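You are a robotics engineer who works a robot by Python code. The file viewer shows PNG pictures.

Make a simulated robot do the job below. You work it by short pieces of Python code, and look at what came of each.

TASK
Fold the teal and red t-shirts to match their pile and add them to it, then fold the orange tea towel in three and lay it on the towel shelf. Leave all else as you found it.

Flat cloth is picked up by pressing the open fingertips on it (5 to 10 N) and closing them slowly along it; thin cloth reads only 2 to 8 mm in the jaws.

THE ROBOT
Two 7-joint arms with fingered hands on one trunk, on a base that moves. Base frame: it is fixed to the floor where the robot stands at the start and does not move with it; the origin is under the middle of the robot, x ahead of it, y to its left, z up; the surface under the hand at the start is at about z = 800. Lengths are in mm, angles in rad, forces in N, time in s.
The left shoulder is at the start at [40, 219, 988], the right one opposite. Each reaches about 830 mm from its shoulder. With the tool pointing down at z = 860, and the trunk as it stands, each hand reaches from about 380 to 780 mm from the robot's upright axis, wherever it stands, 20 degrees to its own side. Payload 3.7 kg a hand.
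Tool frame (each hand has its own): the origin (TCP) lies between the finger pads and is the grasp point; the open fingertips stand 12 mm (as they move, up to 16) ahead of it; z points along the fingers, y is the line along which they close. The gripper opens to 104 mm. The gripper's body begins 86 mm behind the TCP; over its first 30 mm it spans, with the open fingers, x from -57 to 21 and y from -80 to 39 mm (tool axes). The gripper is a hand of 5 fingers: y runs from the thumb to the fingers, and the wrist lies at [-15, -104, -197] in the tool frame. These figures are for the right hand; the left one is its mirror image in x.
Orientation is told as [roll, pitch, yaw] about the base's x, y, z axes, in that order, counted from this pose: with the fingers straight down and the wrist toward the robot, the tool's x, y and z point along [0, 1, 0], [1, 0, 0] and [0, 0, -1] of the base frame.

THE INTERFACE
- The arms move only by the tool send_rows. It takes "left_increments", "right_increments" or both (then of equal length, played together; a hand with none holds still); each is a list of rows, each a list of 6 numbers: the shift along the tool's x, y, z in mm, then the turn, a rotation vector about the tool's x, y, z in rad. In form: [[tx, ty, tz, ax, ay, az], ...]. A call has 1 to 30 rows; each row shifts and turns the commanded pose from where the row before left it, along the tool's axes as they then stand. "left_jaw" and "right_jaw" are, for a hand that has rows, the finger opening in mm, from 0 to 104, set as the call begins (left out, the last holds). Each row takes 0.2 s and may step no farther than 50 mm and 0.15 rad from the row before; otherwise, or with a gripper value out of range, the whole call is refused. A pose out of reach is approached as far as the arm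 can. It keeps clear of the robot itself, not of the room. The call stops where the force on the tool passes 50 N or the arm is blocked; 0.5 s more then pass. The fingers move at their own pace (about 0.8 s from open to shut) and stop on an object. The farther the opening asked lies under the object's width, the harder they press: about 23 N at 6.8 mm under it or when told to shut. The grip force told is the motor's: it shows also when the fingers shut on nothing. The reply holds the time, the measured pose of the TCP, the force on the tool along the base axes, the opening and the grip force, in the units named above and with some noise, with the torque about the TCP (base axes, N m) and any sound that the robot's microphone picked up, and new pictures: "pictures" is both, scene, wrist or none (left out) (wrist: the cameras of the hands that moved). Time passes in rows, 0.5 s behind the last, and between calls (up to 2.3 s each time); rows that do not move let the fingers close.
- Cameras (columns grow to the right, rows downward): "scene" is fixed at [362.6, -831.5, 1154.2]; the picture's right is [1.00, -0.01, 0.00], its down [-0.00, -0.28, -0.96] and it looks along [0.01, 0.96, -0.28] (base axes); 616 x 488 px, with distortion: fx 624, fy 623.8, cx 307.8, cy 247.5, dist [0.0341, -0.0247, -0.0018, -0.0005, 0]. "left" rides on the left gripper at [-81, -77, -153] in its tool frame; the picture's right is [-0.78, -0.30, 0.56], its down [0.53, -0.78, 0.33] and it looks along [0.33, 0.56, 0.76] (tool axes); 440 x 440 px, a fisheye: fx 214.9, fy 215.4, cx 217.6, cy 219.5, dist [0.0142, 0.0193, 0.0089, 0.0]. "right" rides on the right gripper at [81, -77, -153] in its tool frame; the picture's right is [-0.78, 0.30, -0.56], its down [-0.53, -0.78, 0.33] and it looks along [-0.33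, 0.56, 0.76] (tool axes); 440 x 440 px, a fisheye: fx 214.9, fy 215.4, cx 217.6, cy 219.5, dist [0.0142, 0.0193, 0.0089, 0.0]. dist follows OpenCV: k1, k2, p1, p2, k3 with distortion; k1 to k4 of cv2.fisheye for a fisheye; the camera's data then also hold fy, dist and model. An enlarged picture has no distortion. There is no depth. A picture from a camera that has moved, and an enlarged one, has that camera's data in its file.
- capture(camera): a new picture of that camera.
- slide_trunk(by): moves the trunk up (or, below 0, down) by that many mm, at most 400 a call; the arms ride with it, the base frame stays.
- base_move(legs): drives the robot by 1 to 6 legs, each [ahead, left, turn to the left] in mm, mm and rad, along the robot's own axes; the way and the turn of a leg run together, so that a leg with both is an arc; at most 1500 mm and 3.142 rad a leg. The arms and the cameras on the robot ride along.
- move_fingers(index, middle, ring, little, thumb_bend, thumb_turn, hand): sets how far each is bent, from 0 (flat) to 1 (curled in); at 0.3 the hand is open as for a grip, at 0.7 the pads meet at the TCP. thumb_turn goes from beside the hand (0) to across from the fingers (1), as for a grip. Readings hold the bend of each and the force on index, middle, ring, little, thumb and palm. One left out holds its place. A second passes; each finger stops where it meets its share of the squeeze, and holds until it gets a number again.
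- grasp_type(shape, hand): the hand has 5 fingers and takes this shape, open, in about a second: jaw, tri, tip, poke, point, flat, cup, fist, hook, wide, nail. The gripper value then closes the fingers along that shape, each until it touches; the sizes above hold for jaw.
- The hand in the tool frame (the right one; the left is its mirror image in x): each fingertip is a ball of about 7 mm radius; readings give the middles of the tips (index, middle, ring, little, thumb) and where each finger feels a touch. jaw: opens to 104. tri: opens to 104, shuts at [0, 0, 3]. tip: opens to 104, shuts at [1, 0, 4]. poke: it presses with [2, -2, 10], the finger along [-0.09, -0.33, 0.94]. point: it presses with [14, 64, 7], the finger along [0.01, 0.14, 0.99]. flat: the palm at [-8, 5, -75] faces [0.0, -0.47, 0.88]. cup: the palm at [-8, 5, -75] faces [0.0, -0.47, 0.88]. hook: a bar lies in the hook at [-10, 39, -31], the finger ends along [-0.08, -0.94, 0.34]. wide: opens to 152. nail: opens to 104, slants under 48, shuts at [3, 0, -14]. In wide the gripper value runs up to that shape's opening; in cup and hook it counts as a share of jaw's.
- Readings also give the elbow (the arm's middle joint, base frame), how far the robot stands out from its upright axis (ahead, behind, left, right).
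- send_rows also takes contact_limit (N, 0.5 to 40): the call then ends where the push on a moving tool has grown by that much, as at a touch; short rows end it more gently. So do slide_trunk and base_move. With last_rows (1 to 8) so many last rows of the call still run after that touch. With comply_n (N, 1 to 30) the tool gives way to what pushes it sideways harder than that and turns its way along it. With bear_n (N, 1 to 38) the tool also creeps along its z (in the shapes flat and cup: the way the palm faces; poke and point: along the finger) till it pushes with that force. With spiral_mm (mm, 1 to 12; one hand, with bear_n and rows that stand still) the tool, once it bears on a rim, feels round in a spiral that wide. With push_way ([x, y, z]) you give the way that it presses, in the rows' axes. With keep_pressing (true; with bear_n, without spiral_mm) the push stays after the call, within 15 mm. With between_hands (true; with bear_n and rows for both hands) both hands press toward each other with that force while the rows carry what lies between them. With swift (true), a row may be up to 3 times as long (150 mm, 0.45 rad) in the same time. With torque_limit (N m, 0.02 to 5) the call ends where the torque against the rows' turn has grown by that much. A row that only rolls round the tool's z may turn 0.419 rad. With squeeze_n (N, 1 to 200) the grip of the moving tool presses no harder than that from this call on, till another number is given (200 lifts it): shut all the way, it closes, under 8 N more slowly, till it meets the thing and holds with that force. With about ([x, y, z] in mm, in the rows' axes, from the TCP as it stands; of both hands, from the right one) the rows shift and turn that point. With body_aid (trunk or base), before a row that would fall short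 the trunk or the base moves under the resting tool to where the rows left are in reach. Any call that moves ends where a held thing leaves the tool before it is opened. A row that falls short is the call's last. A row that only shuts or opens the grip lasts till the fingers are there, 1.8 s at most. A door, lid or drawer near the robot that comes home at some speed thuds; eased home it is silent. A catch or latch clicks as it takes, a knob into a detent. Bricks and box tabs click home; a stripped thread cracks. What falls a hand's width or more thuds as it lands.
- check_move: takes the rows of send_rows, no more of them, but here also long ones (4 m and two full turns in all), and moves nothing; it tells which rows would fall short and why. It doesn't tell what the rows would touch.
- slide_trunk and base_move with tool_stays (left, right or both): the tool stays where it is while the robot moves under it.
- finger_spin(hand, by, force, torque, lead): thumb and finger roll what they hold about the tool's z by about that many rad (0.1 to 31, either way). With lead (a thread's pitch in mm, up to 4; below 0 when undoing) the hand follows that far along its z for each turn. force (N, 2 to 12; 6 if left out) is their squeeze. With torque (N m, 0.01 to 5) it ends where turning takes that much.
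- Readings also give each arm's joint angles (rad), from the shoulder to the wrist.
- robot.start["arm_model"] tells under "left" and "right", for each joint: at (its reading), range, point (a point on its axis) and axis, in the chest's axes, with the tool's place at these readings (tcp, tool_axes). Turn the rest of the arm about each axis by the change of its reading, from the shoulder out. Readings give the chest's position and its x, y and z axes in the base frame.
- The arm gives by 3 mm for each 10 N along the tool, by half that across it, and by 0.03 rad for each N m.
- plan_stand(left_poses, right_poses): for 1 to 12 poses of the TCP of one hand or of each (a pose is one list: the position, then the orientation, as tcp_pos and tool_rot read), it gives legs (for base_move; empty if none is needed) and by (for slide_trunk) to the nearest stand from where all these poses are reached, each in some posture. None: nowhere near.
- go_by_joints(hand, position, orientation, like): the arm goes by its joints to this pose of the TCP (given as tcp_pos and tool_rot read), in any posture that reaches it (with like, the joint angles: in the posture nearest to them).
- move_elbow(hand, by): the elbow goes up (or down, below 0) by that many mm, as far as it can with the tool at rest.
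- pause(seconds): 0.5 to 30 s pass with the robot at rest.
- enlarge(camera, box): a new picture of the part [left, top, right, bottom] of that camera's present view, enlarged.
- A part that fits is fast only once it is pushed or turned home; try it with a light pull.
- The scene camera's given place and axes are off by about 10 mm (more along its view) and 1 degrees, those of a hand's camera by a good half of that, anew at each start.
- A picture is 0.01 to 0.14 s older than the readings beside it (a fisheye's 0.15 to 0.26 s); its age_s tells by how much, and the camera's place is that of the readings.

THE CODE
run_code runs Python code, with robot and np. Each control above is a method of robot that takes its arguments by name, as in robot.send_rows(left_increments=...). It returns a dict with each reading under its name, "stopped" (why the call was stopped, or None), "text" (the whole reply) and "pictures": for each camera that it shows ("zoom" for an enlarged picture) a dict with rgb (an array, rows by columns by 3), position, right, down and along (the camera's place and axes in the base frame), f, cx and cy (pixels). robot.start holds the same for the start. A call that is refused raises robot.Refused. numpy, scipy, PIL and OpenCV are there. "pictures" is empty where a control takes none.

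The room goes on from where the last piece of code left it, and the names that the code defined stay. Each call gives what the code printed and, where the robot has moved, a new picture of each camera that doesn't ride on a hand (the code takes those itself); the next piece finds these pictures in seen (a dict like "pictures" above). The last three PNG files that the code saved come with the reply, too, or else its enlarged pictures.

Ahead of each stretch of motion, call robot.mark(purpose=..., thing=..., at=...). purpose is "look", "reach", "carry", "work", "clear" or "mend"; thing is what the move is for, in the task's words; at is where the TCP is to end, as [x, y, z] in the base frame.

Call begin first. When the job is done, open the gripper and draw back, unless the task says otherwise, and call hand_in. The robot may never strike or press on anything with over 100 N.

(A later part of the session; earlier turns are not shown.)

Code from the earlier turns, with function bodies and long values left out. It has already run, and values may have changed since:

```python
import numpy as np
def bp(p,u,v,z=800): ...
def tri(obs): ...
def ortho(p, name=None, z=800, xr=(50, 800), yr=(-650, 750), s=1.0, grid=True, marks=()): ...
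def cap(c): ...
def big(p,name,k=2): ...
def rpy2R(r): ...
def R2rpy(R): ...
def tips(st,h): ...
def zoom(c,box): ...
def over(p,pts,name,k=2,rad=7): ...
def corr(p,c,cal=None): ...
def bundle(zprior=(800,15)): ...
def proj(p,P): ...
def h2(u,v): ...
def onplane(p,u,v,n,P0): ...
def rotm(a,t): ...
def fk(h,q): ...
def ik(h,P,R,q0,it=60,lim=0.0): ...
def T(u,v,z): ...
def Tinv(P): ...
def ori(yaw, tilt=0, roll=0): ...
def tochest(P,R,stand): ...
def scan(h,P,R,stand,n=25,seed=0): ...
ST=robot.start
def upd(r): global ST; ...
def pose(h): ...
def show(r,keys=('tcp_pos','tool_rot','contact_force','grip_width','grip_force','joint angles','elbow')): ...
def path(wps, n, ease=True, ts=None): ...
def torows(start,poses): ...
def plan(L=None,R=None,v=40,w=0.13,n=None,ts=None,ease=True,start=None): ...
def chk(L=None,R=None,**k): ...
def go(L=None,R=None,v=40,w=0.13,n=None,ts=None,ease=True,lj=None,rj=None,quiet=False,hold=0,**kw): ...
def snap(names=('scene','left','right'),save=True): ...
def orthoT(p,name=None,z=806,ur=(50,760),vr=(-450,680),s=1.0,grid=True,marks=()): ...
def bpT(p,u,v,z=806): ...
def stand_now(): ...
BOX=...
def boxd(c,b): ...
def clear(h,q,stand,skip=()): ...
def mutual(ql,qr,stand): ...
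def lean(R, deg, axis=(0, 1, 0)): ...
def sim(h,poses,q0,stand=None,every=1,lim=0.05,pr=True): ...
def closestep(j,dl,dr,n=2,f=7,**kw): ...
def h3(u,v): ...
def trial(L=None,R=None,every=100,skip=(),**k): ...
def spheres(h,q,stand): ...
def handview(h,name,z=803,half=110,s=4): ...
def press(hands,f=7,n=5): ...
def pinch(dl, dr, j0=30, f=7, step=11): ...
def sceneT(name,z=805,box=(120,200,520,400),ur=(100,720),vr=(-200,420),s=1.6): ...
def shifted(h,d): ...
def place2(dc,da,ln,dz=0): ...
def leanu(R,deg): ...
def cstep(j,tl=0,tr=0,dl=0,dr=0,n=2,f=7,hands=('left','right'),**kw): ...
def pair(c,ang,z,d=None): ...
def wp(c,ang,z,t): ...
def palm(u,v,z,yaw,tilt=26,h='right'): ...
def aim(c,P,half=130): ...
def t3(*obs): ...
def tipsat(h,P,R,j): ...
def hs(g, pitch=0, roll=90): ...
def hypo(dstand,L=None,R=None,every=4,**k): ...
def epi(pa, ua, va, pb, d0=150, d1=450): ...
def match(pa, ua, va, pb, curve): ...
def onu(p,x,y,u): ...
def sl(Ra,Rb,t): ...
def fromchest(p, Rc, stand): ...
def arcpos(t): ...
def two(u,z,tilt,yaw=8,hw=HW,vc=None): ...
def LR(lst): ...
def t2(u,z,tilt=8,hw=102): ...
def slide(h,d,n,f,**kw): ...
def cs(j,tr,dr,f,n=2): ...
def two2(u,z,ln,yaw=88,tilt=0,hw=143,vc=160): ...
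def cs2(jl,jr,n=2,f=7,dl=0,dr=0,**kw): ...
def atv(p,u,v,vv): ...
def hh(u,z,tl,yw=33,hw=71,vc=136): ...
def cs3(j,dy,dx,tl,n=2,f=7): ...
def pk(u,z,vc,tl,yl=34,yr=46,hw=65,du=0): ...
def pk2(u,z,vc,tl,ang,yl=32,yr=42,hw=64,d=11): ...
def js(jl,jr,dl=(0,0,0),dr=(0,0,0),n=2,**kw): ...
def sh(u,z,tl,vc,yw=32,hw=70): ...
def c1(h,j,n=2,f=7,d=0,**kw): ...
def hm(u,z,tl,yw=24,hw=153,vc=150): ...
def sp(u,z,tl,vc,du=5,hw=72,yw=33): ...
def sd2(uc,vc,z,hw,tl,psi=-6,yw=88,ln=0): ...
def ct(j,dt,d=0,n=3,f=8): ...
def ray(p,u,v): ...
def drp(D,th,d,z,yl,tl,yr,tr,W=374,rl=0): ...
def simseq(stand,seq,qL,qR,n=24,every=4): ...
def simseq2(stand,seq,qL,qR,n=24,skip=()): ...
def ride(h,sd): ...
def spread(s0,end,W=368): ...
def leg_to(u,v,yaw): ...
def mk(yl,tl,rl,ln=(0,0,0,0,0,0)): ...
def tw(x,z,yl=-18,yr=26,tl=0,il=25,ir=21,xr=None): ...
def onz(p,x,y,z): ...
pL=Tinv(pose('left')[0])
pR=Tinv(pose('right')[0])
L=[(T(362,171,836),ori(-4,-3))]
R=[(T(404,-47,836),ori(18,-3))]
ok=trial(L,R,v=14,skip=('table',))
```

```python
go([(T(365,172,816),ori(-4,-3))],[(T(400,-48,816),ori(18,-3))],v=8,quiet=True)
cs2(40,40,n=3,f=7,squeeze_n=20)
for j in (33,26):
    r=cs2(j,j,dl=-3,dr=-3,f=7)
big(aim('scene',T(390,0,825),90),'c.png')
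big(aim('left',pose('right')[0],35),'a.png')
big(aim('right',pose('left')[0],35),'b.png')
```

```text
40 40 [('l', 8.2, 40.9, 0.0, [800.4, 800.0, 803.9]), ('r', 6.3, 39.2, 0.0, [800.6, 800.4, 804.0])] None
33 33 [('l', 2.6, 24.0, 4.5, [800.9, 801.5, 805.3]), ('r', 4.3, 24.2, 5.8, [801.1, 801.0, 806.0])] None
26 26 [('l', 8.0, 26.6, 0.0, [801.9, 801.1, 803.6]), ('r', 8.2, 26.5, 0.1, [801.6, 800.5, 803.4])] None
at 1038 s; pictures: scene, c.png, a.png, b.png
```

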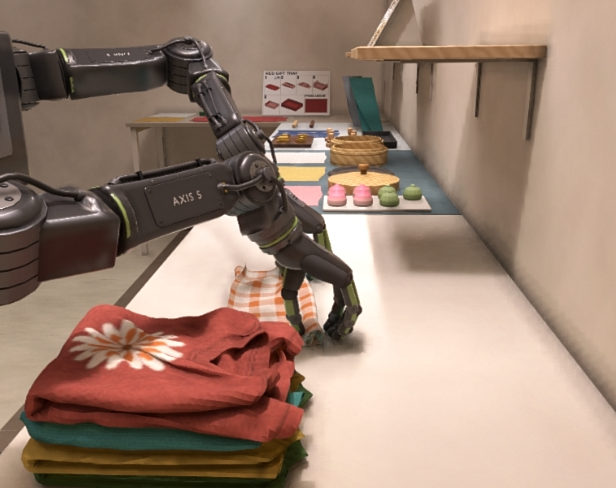

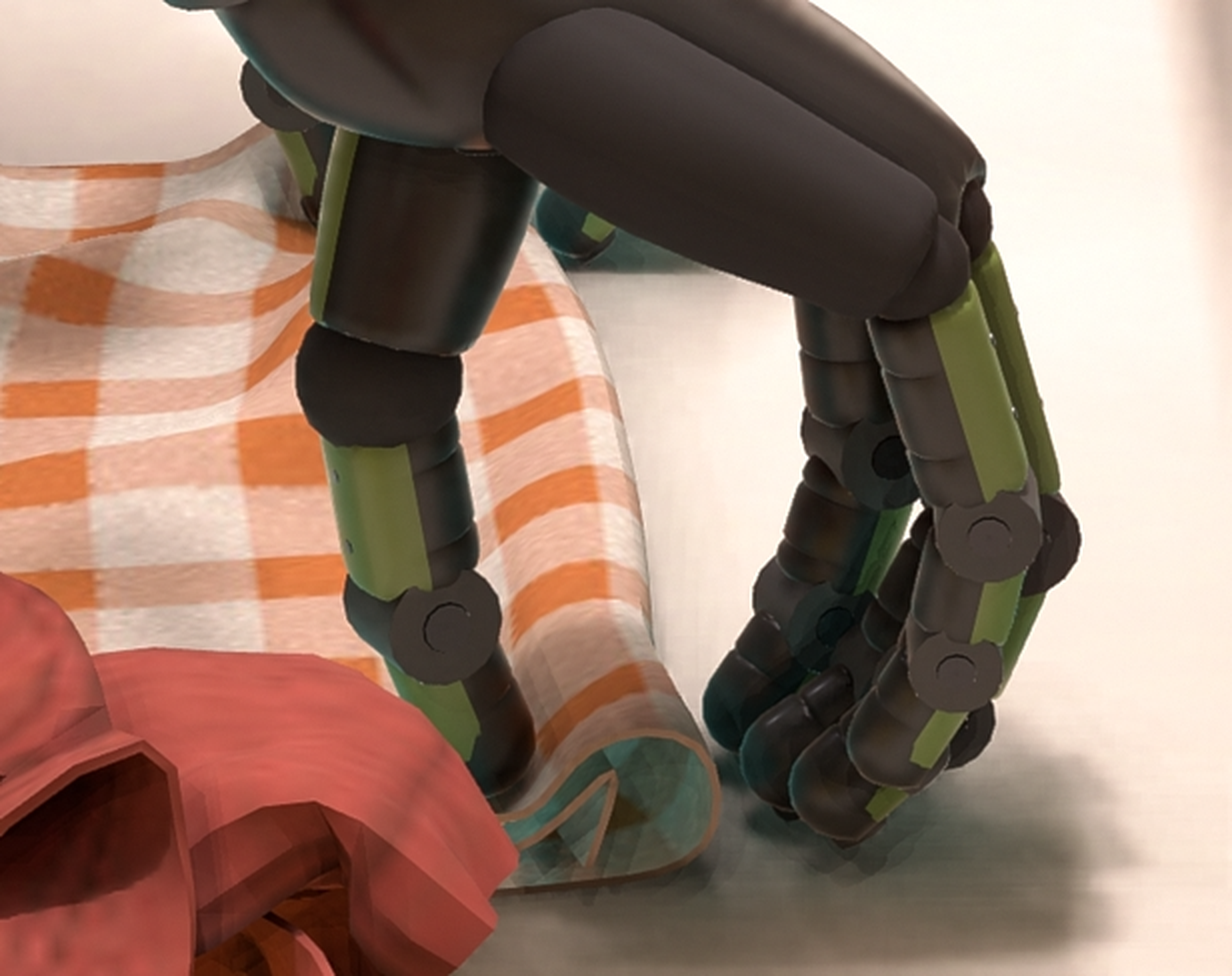

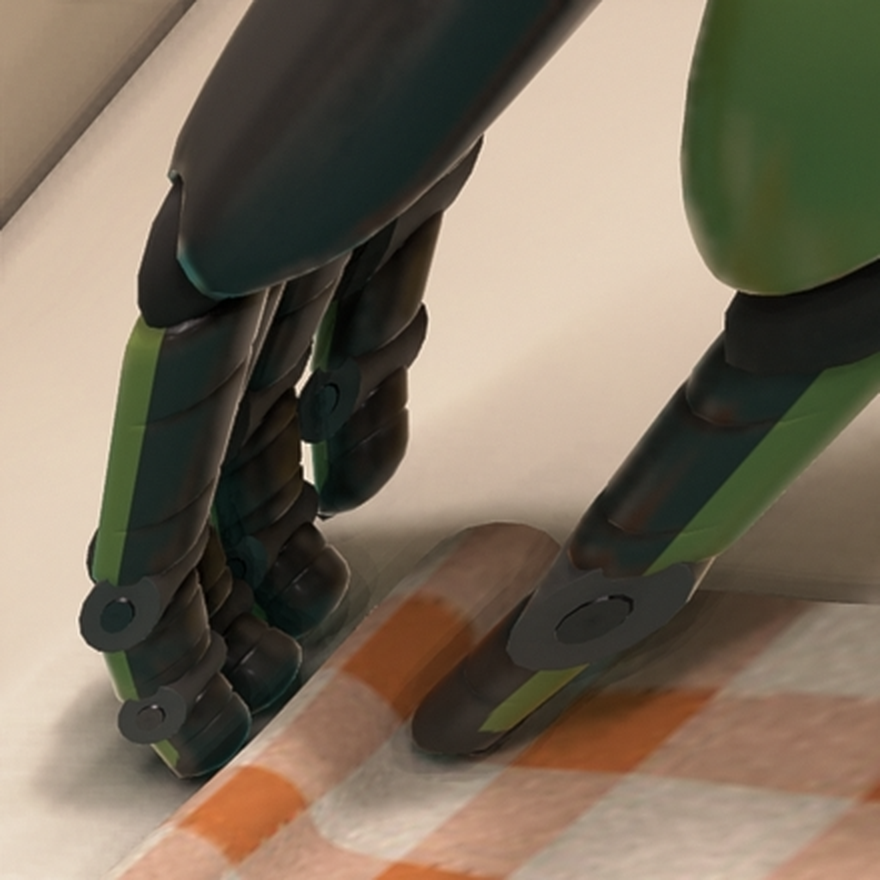

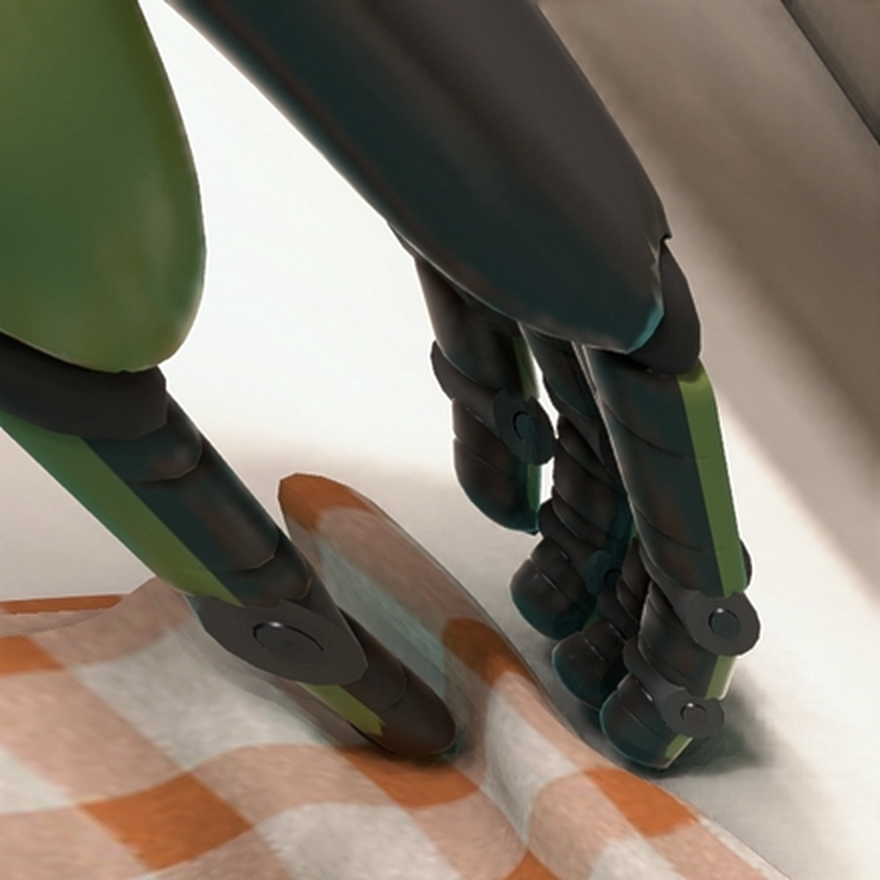

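```python
for j in (19,12):
    r=cs2(j,j,dl=-3,dr=-3,f=6)
r=cs2(0,0,n=3,dl=-2,dr=-2,f=6)
big(aim('scene',T(390,0,825),90),'c.png')
big(aim('left',pose('right')[0],35),'a.png')
big(aim('right',pose('left')[0],35),'b.png')
```

```text
19 19 [('l', 2.0, 17.8, 6.5, [801.3, 802.4, 805.7]), ('r', 2.8, 17.9, 9.5, [801.4, 802.2, 807.8])] None
12 12 [('l', 4.5, 10.9, 3.7, [801.0, 801.8, 804.6]), ('r', 6.5, 12.5, 7.0, [799.9, 800.3, 804.3])] None
0 0 [('l', 5.5, 5.9, 20.3, [801.1, 801.8, 805.0]), ('r', 6.0, 9.2, 20.0, [801.1, 801.8, 805.8])] None
at 1041 s; pictures: scene, c.png, a.png, b.png
```

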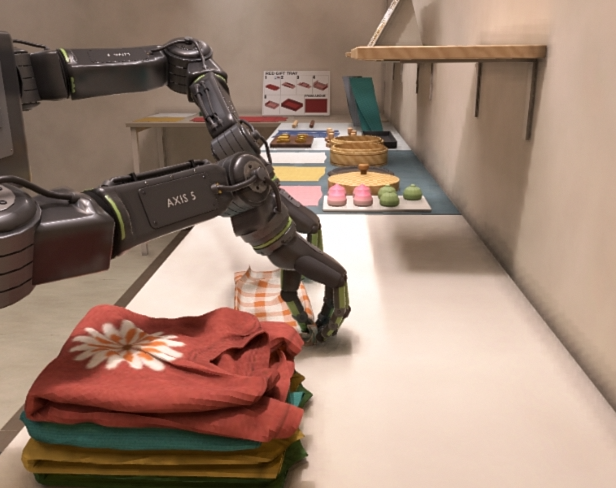

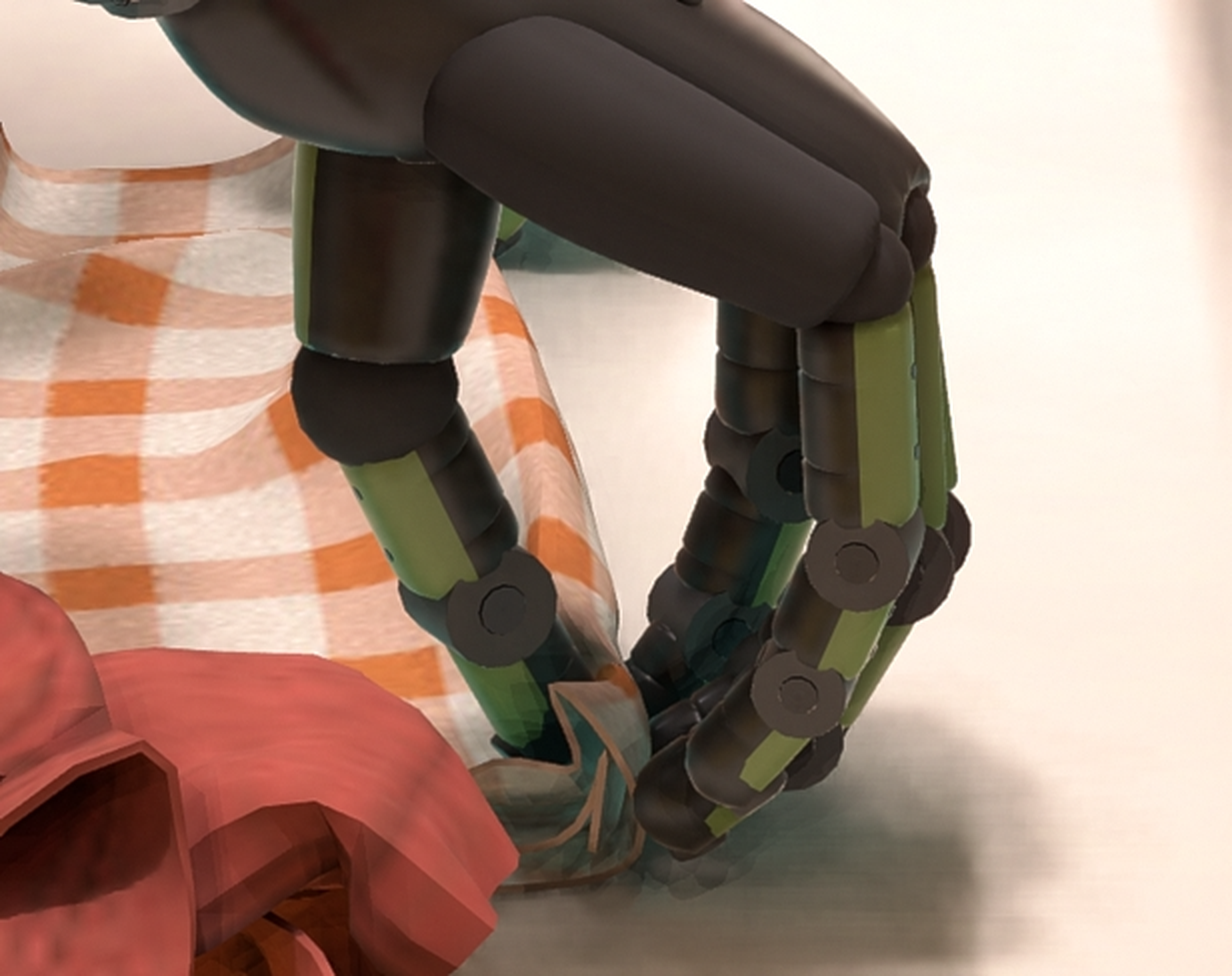

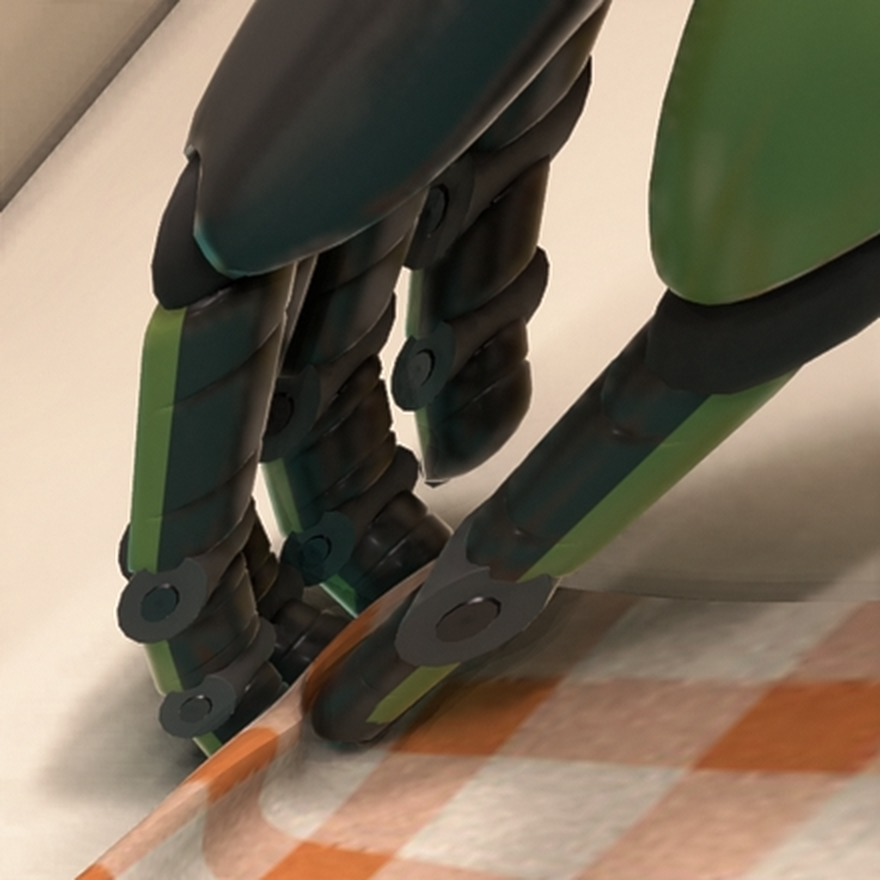

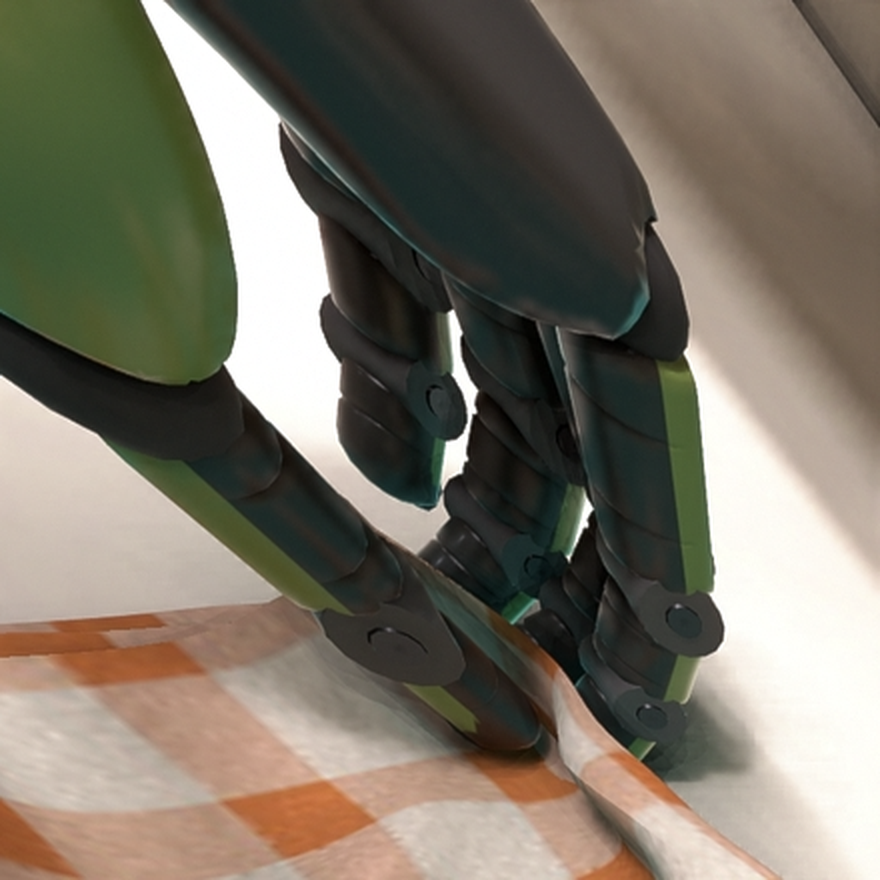

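```python
pL=Tinv(pose('left')[0]);pR=Tinv(pose('right')[0]);print(pL,pR,np.linalg.norm(pL-pR))
robot.mark(purpose='carry',thing='orange tea towel',at=[float(x) for x in T(622,486,1188)])
L=[(T(pL[0]-6,pL[1],850),ori(-5,0)),(T(pL[0]-28,pL[1]-1,892),ori(-7,4))];R=[(T(pR[0]-7,pR[1],850),ori(17,0)),(T(pR[0]-34,pR[1]-3,892),ori(17,4))]
ok=trial(L,R,v=14,skip=('table',))
if ok[0] and ok[1]>15 and ok[2]>12:
    go(L,R,v=14)
    big(aim('scene',T(330,30,850),110),'c.png')
    big(cap('left'),'a.png')
```

```text
[350.73861245 173.06861568 812.3       ] [387.07028911 -51.35602484 812.2       ] 227.3464756709459
clear {'left': ((158, 'knuckle', 'shelf'), 8), 'right': ((45, 'elbow', 'pile'), 0)} mutual ((47, 'cam', 'cam'), 0) end q {'left': [1.84, 0.67, -2.02, 2.03, 0.87, -1.03, 1.49], 'right': [1.2, 0.73, -1.24, 1.94, 0.79, -1.28, 0.91]}
9 rows; every row is in reach
left fingertips at the last pose, as now bent (base frame): [[344.0, 138.0, 886.0], [346.0, 157.0, 887.0], [346.0, 173.0, 888.0], [349.0, 189.0, 902.0], [329.0, 147.0, 888.0]]
right fingertips at the last pose, as now bent (base frame): [[359.0, -73.0, 885.0], [362.0, -89.0, 886.0], [361.0, -108.0, 889.0], [365.0, -122.0, 901.0], [344.0, -81.0, 888.0]]
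t 1043.1 stopped: None base [-169.5, 56.1, -0.041] chest [-167.3, 57.1, 1116.3]
  left T [323.0, 172.0, 888.0] tcp_pos=[334.5, 147.2, 888.3] tool_rot=[-0.001, -0.064, -0.195] contact_force=[-0.1, -0.6, -0.4] grip_width=5.8 grip_force=19.8 joint angles=[1.834, 0.682, -2.021, 2.04, 0.867, -1.042, 1.489] elbow=[139.6, 450.3, 1178.2]
  right T [353.0, -55.0, 889.0] tcp_pos=[348.1, -80.8, 888.6] tool_rot=[-0.006, -0.057, 0.221] contact_force=[0.5, 2.3, 0.1] grip_width=8.9 grip_force=20.3 joint angles=[1.197, 0.723, -1.225, 1.936, 0.794, -1.3, 0.902] elbow=[88.9, -370.2, 1030.6]
   left joints allow a turn about the tool's z of: [0.698, -1.92] | right joints allow a turn about the tool's z of: [2.269, -3.491] | stops so far: 1, the hardest at 65 N
at 1043 s; pictures: scene, c.png, a.png
```

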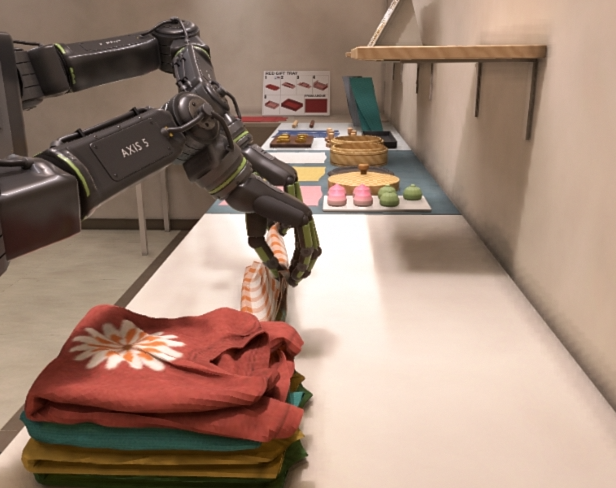

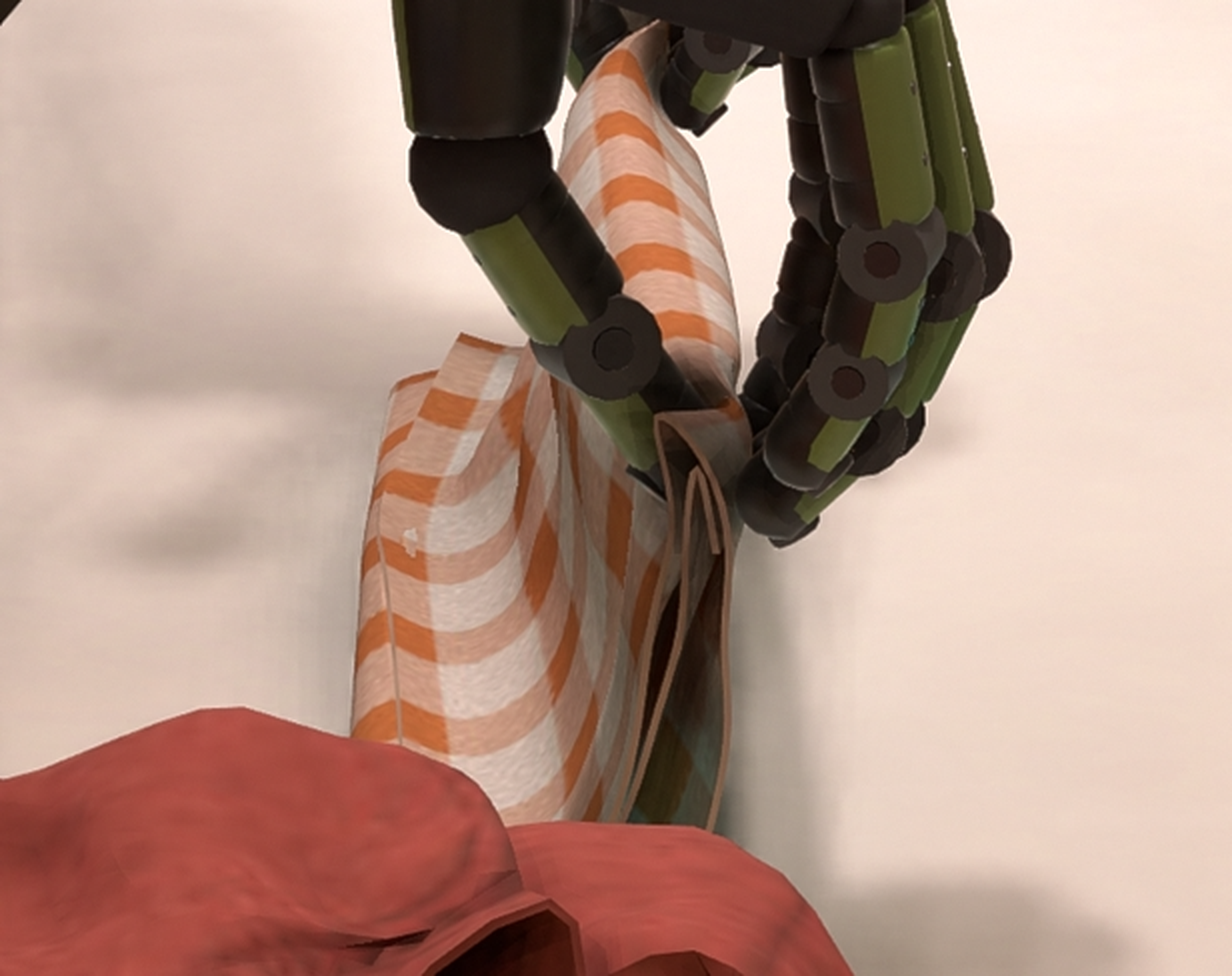

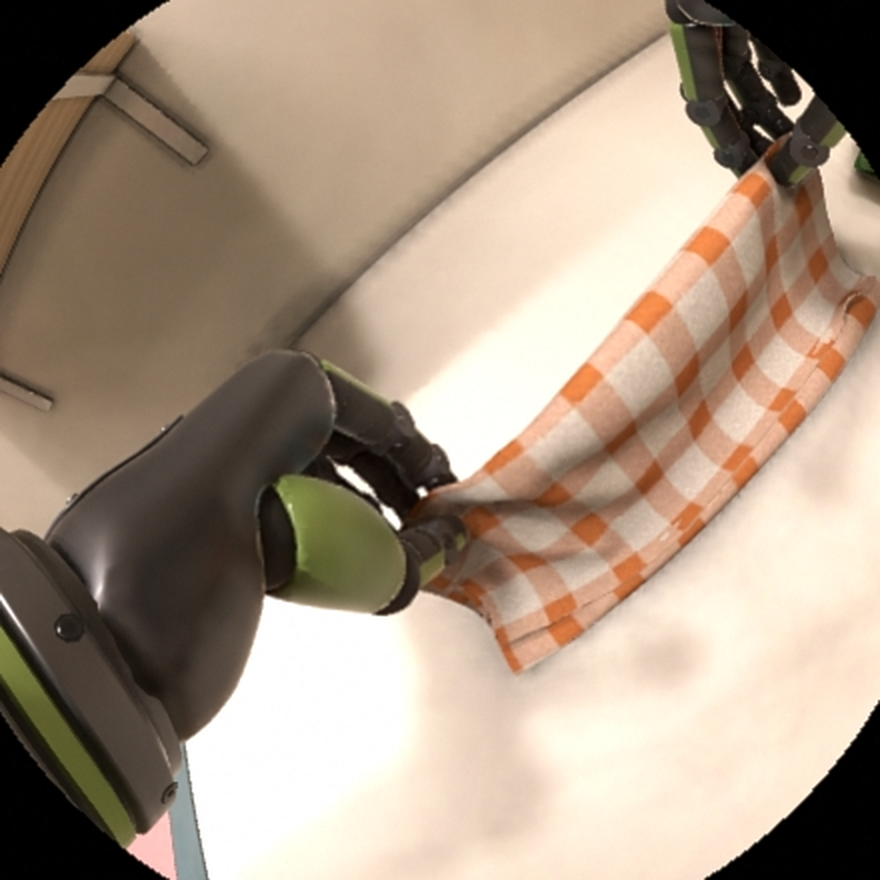

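```python
def pk(u,z,tl,vc=60,hw=113.5,yw=16):
    return (T(u,vc+hw,z),ori(-yw,tl)),(T(u,vc-hw,z),ori(yw,tl))
sq=[((T(312,174,970),ori(-10,12)),(T(330,-52,970),ori(17,12))),pk(330,1090,24,vc=62),pk(372,1218,36,vc=64)]
L=[a for a,b in sq];R=[b for a,b in sq]
ok=trial(L,R,v=28,skip=('table',))
if ok[0] and ok[1]>15 and ok[2]>12:
    go(L,R,v=28)
    big(aim('scene',T(365,60,1150),130),'c.png')
    big(cap('left'),'a.png'); big(cap('right'),'b.png')
```

```text
clear {'left': ((72, 'fingers', 'shelf'), 10), 'right': ((67, 'elbow', 'pile'), 0)} mutual ((56, 'cam', 'cam'), 0) end q {'left': [2.28, 0.83, -1.77, 1.93, 1.08, -0.9, 1.11], 'right': [1.64, 0.69, -0.94, 1.97, 0.84, -1.42, 0.88]}
15 rows; every row is in reach
left fingertips at the last pose, as now bent (base frame): [[391.0, 139.0, 1222.0], [395.0, 157.0, 1222.0], [397.0, 174.0, 1222.0], [396.0, 190.0, 1233.0], [379.0, 149.0, 1215.0]]
right fingertips at the last pose, as now bent (base frame): [[377.0, -71.0, 1222.0], [379.0, -88.0, 1222.0], [377.0, -106.0, 1222.0], [375.0, -121.0, 1232.0], [363.0, -78.0, 1216.0]]
t 1047.3 stopped: None base [-169.5, 56.1, -0.041] chest [-166.9, 58.6, 1117.7]
  left T [370.0, 178.0, 1218.0] tcp_pos=[382.4, 149.9, 1217.5] tool_rot=[0.001, -0.632, -0.356] contact_force=[-0.2, -1.4, 0.6] grip_width=4.5 grip_force=20.1 joint angles=[2.283, 0.836, -1.768, 1.95, 1.07, -0.897, 1.127] elbow=[65.1, 491.9, 1262.8]
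  right T [371.0, -52.0, 1218.0] tcp_pos=[365.9, -79.7, 1217.7] tool_rot=[0.004, -0.632, 0.206] contact_force=[0.6, 1.3, 0.3] grip_width=7.8 grip_force=20.5 joint angles=[1.653, 0.71, -0.951, 1.981, 0.85, -1.398, 0.892] elbow=[103.1, -368.3, 1150.5]
   left joints allow a turn about the tool's z of: [3.316, -2.443] | right joints allow a turn about the tool's z of: [2.269, -3.491] | stops so far: 1, the hardest at 65 N
at 1047 s; pictures: scene, c.png, a.png, b.png
```

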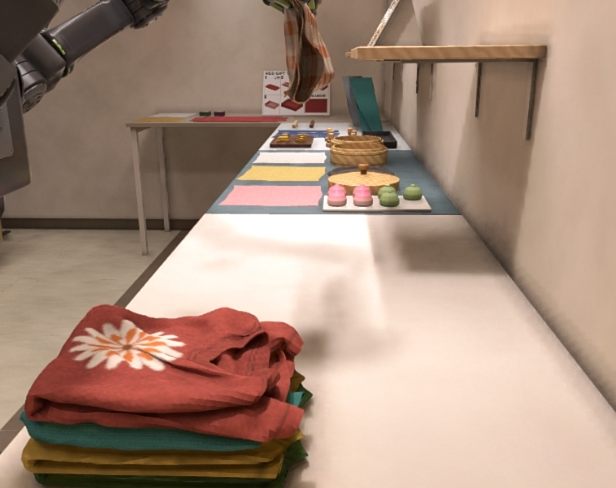

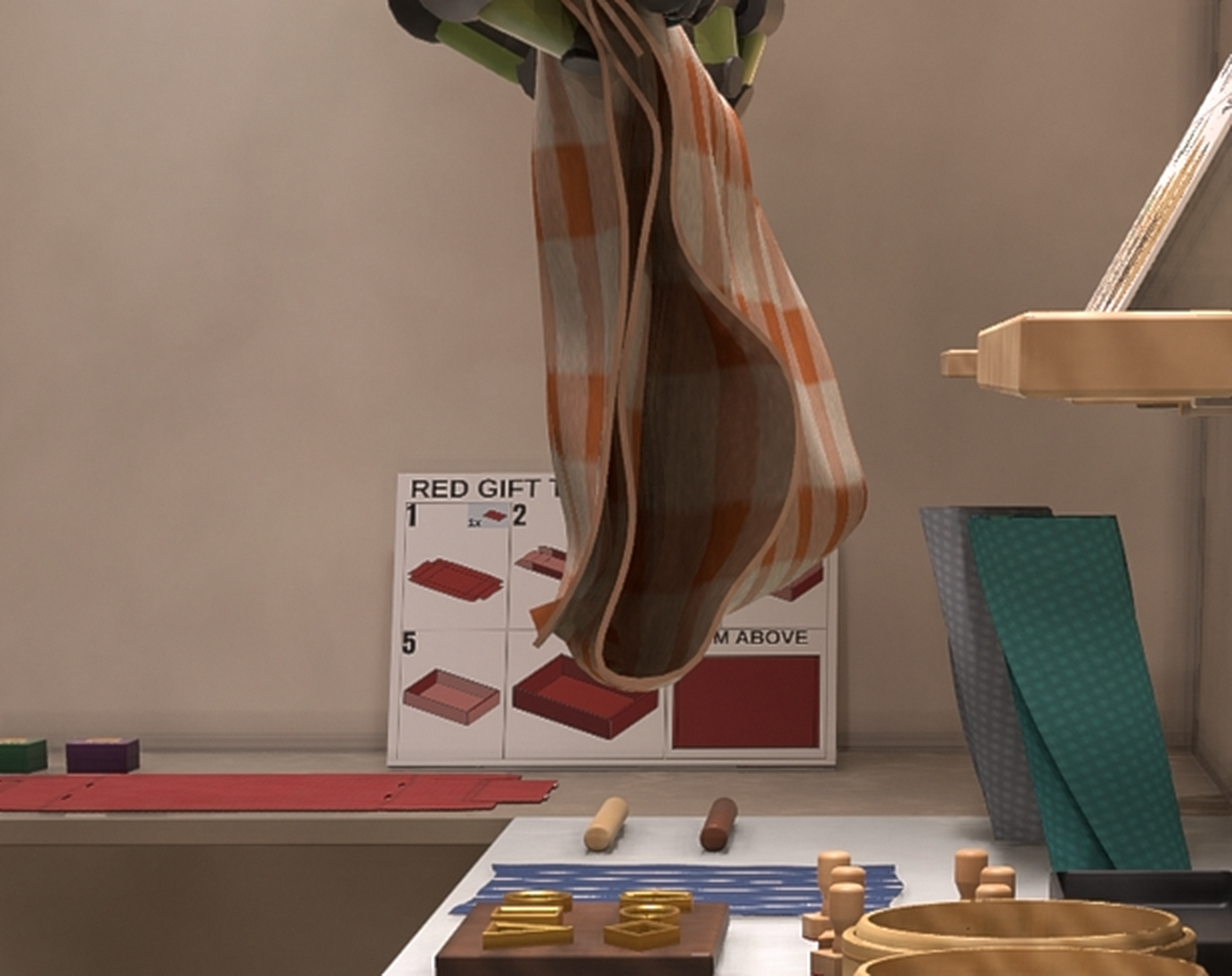

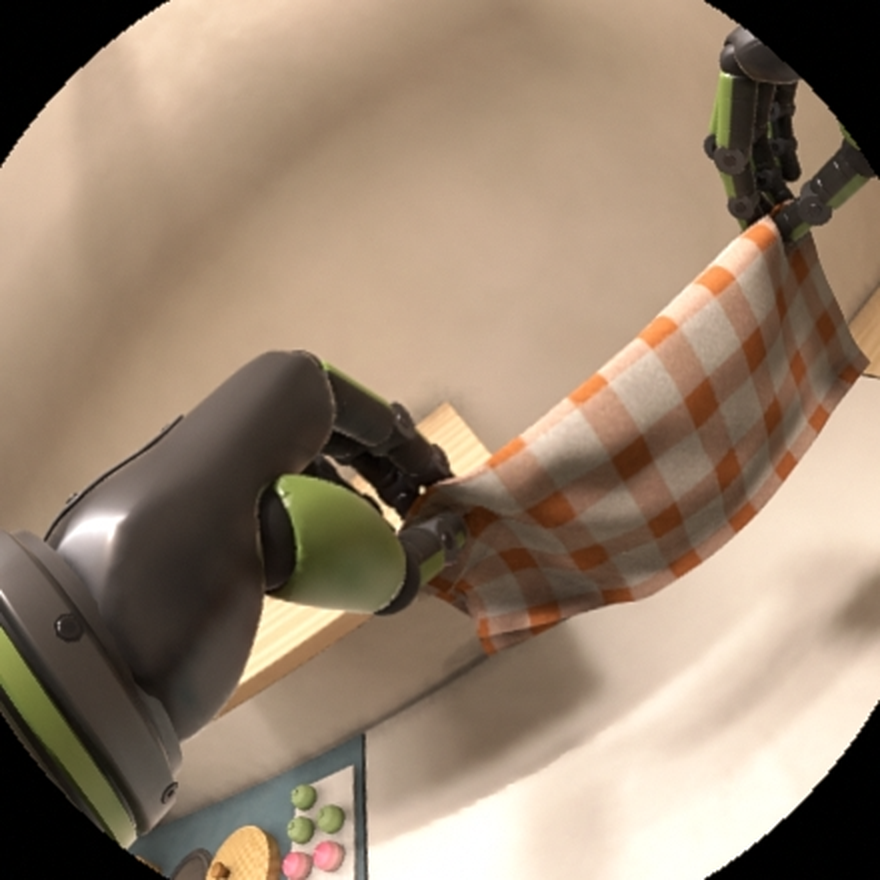

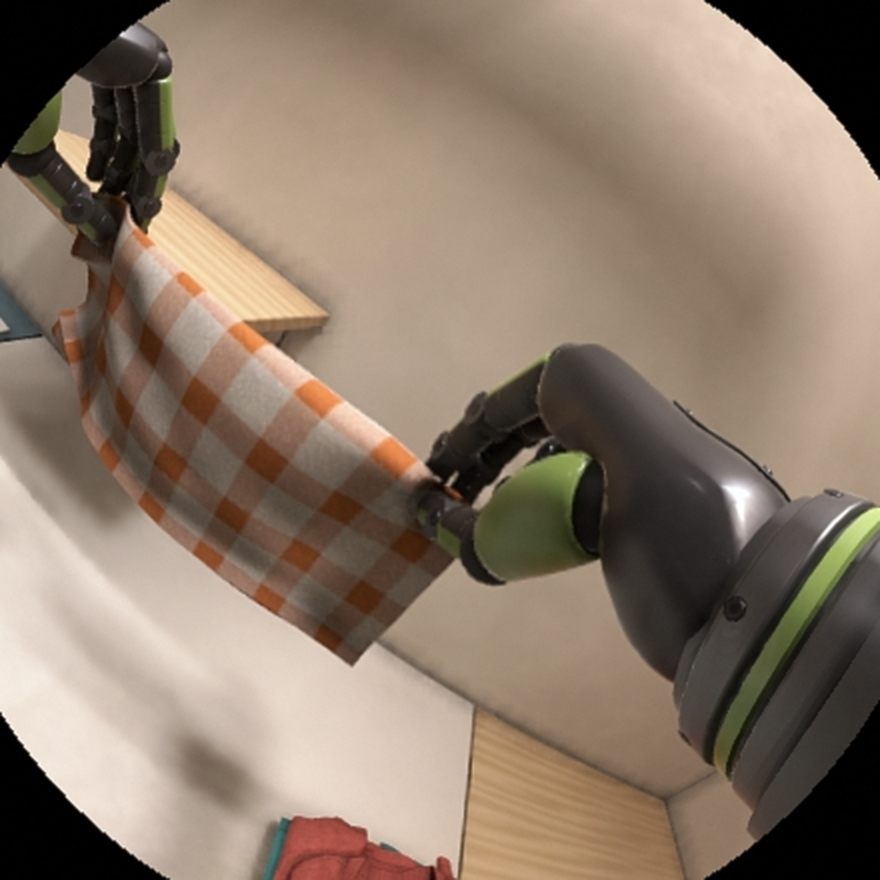

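```python
print(ST['trunk travel left (down, up)'])
r=upd(robot.slide_trunk(by=108)); show(r)
if not r['stopped']:
    lg=leg_to(-135,370,1.0); print(lg)
    r=upd(robot.base_move(legs=[lg])); show(r); print(stand_now())
    pl=cap('left');pr=cap('right')
    orthoT(pl,'a.png',z=1169,ur=(380,760),vr=(80,680),s=1.7); orthoT(pr,'b.png',z=1169,ur=(380,760),vr=(80,680),s=1.7)
    big(pl,'c.png')
```

```text
[-356.0, 115.0]
t 1049.0 stopped: None base [-169.5, 56.1, -0.041] chest [-165.8, 57.0, 1227.7]
  left T [370.0, 177.0, 1325.0] tcp_pos=[382.3, 148.7, 1325.3] tool_rot=[-0.001, -0.629, -0.356] contact_force=[0.3, -1.0, -1.1] grip_width=4.5 grip_force=20.1 joint angles=[2.286, 0.838, -1.777, 1.958, 1.063, -0.895, 1.138] elbow=[64.2, 493.4, 1374.3]
  right T [372.0, -52.0, 1325.0] tcp_pos=[367.1, -79.8, 1325.1] tool_rot=[0.004, -0.632, 0.206] contact_force=[0.1, 1.4, 0.1] grip_width=7.8 grip_force=20.1 joint angles=[1.648, 0.712, -0.951, 1.99, 0.846, -1.4, 0.895] elbow=[100.8, -370.0, 1259.3]
   stops so far: 1, the hardest at 65 N
[42.7953278541213, 324.46799714592447, -0.015723200689815715]
t 1051.9 stopped: None base [-108.7, 375.6, -0.059] chest [-105.3, 379.2, 1227.4]
  left T [410.0, 491.0, 1325.0] tcp_pos=[445.2, 458.8, 1325.4] tool_rot=[0.0, -0.629, -0.372] contact_force=[0.2, -1.2, 0.4] grip_width=4.5 grip_force=20.2 joint angles=[2.29, 0.836, -1.775, 1.953, 1.07, -0.899, 1.129] elbow=[132.8, 802.2, 1374.3]
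  right T [407.0, 262.0, 1326.0] tcp_pos=[425.3, 230.8, 1325.5] tool_rot=[0.001, -0.631, 0.189] contact_force=[0.2, 1.5, 0.1] grip_width=7.8 grip_force=20.3 joint angles=[1.649, 0.71, -0.951, 1.984, 0.848, -1.398, 0.894] elbow=[150.6, -54.9, 1260.0]
   stops so far: 1, the hardest at 65 N
(np.float64(-133.11238397307125), np.float64(370.3536461721494), np.float64(0.8695490087281436), np.float64(1227.4))
at 1052 s; pictures: scene, a.png, b.png, c.png
```

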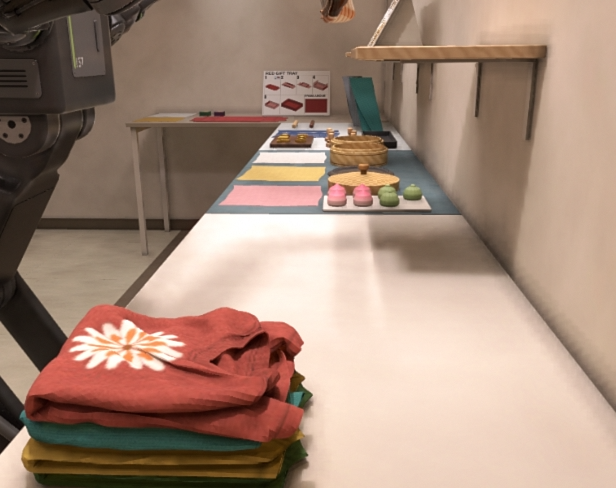

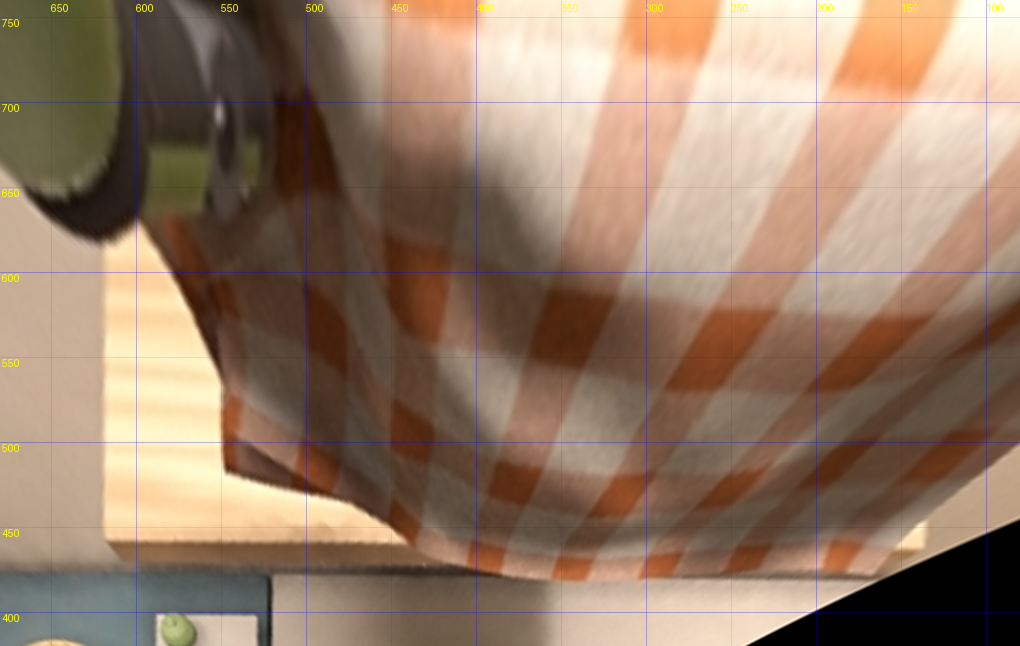

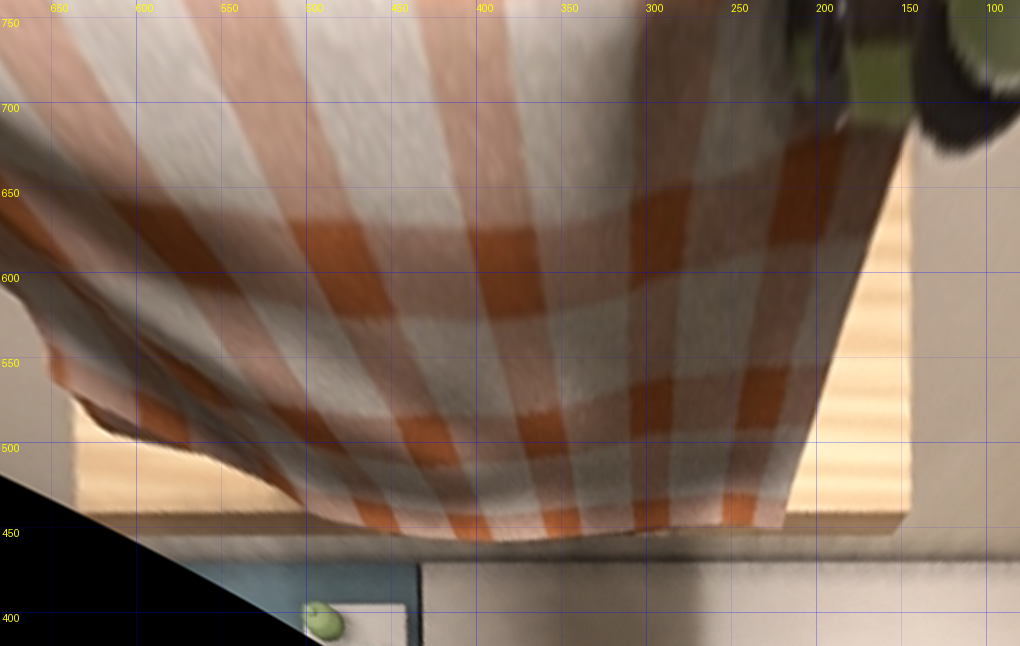

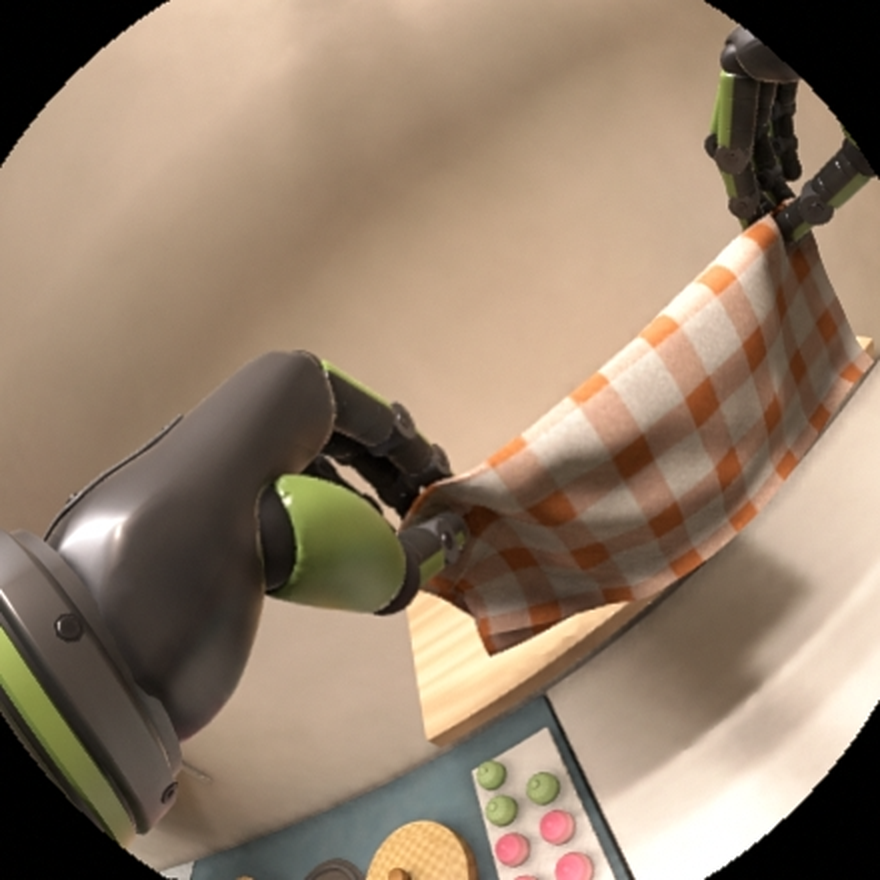

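```python
sq=[pk(u,z,tl,vc=378,hw=114) for u,z,tl in ((452,1312,35),(490,1284,32),(540,1248,28),(588,1213,24),(618,1192,22))]
L=[a for a,b in sq];R=[b for a,b in sq]
BOX['shelf'][1][1]=625
ok=trial(L,R,v=18,skip=('shelf',))
sd=stand_now()
rows,PP=plan(L,R,v=18)
for h in PP:
    Q=sim(h,PP[h],ST[h+'_joint angles'],pr=False,lim=0.02)
    print(h,sorted([(round(boxd(c,BOX['shelf'])-r_),nm) for c,r_,nm in spheres(h,Q[-1],sd)[0]])[:5])
if ok[0] and ok[1]>15 and ok[2]>12:
    go(L,R,v=18,contact_limit=None) if False else go(L,R,v=18)
    pl=cap('left');pr=cap('right')
    orthoT(pl,'a.png',z=1178,ur=(420,730),vr=(130,640),s=2); orthoT(pr,'b.png',z=1178,ur=(420,730),vr=(130,640),s=2)
    big(aim('scene',T(570,230,1190),110),'c.png')
```

```text
clear {'left': ((49, 'fingers', 'wall'), 16), 'right': ((49, 'fingers', 'wall'), 16)} mutual ((93, 'cam', 'cam'), 15) end q {'left': [1.86, 0.34, -1.81, 0.89, 1.53, -0.65, 0.4], 'right': [1.56, 0.33, -1.09, 0.94, 0.97, -0.95, 0.33]}
17 rows; every row is in reach
left fingertips at the last pose, as now bent (base frame): [[662.0, 433.0, 1195.0], [665.0, 450.0, 1194.0], [666.0, 469.0, 1196.0], [668.0, 484.0, 1209.0], [648.0, 444.0, 1191.0]]
right fingertips at the last pose, as now bent (base frame): [[647.0, 226.0, 1194.0], [649.0, 209.0, 1194.0], [647.0, 191.0, 1195.0], [648.0, 176.0, 1207.0], [633.0, 219.0, 1192.0]]
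left [(38, 'fingers'), (44, 'thumb'), (73, 'knuckle'), (80, 'palm'), (92, 'flange')]
right [(38, 'fingers'), (44, 'thumb'), (73, 'knuckle'), (80, 'palm'), (92, 'flange')]
t 1056.6 stopped: None base [-108.7, 375.6, -0.061] chest [-103.2, 376.6, 1226.7]
  left T [619.0, 490.0, 1193.0] tcp_pos=[653.2, 443.1, 1192.6] tool_rot=[-0.001, -0.389, -0.35] contact_force=[0.1, 0.5, 0.7] grip_width=4.4 grip_force=20.0 joint angles=[1.871, 0.36, -1.801, 0.93, 1.494, -0.653, 0.435] elbow=[238.1, 669.3, 1314.8]
  right T [619.0, 265.0, 1194.0] tcp_pos=[636.5, 218.6, 1194.1] tool_rot=[0.001, -0.388, 0.208] contact_force=[0.2, 1.1, -0.3] grip_width=7.7 grip_force=20.5 joint angles=[1.557, 0.326, -1.072, 0.96, 0.948, -0.967, 0.337] elbow=[218.2, 50.8, 1231.7]
   left joints allow a turn about the tool's z of: [0.524, -1.222] | right joints allow a turn about the tool's z of: [1.222, -0.524] | stops so far: 1, the hardest at 65 N
at 1057 s; pictures: scene, a.png, b.png, c.png
```

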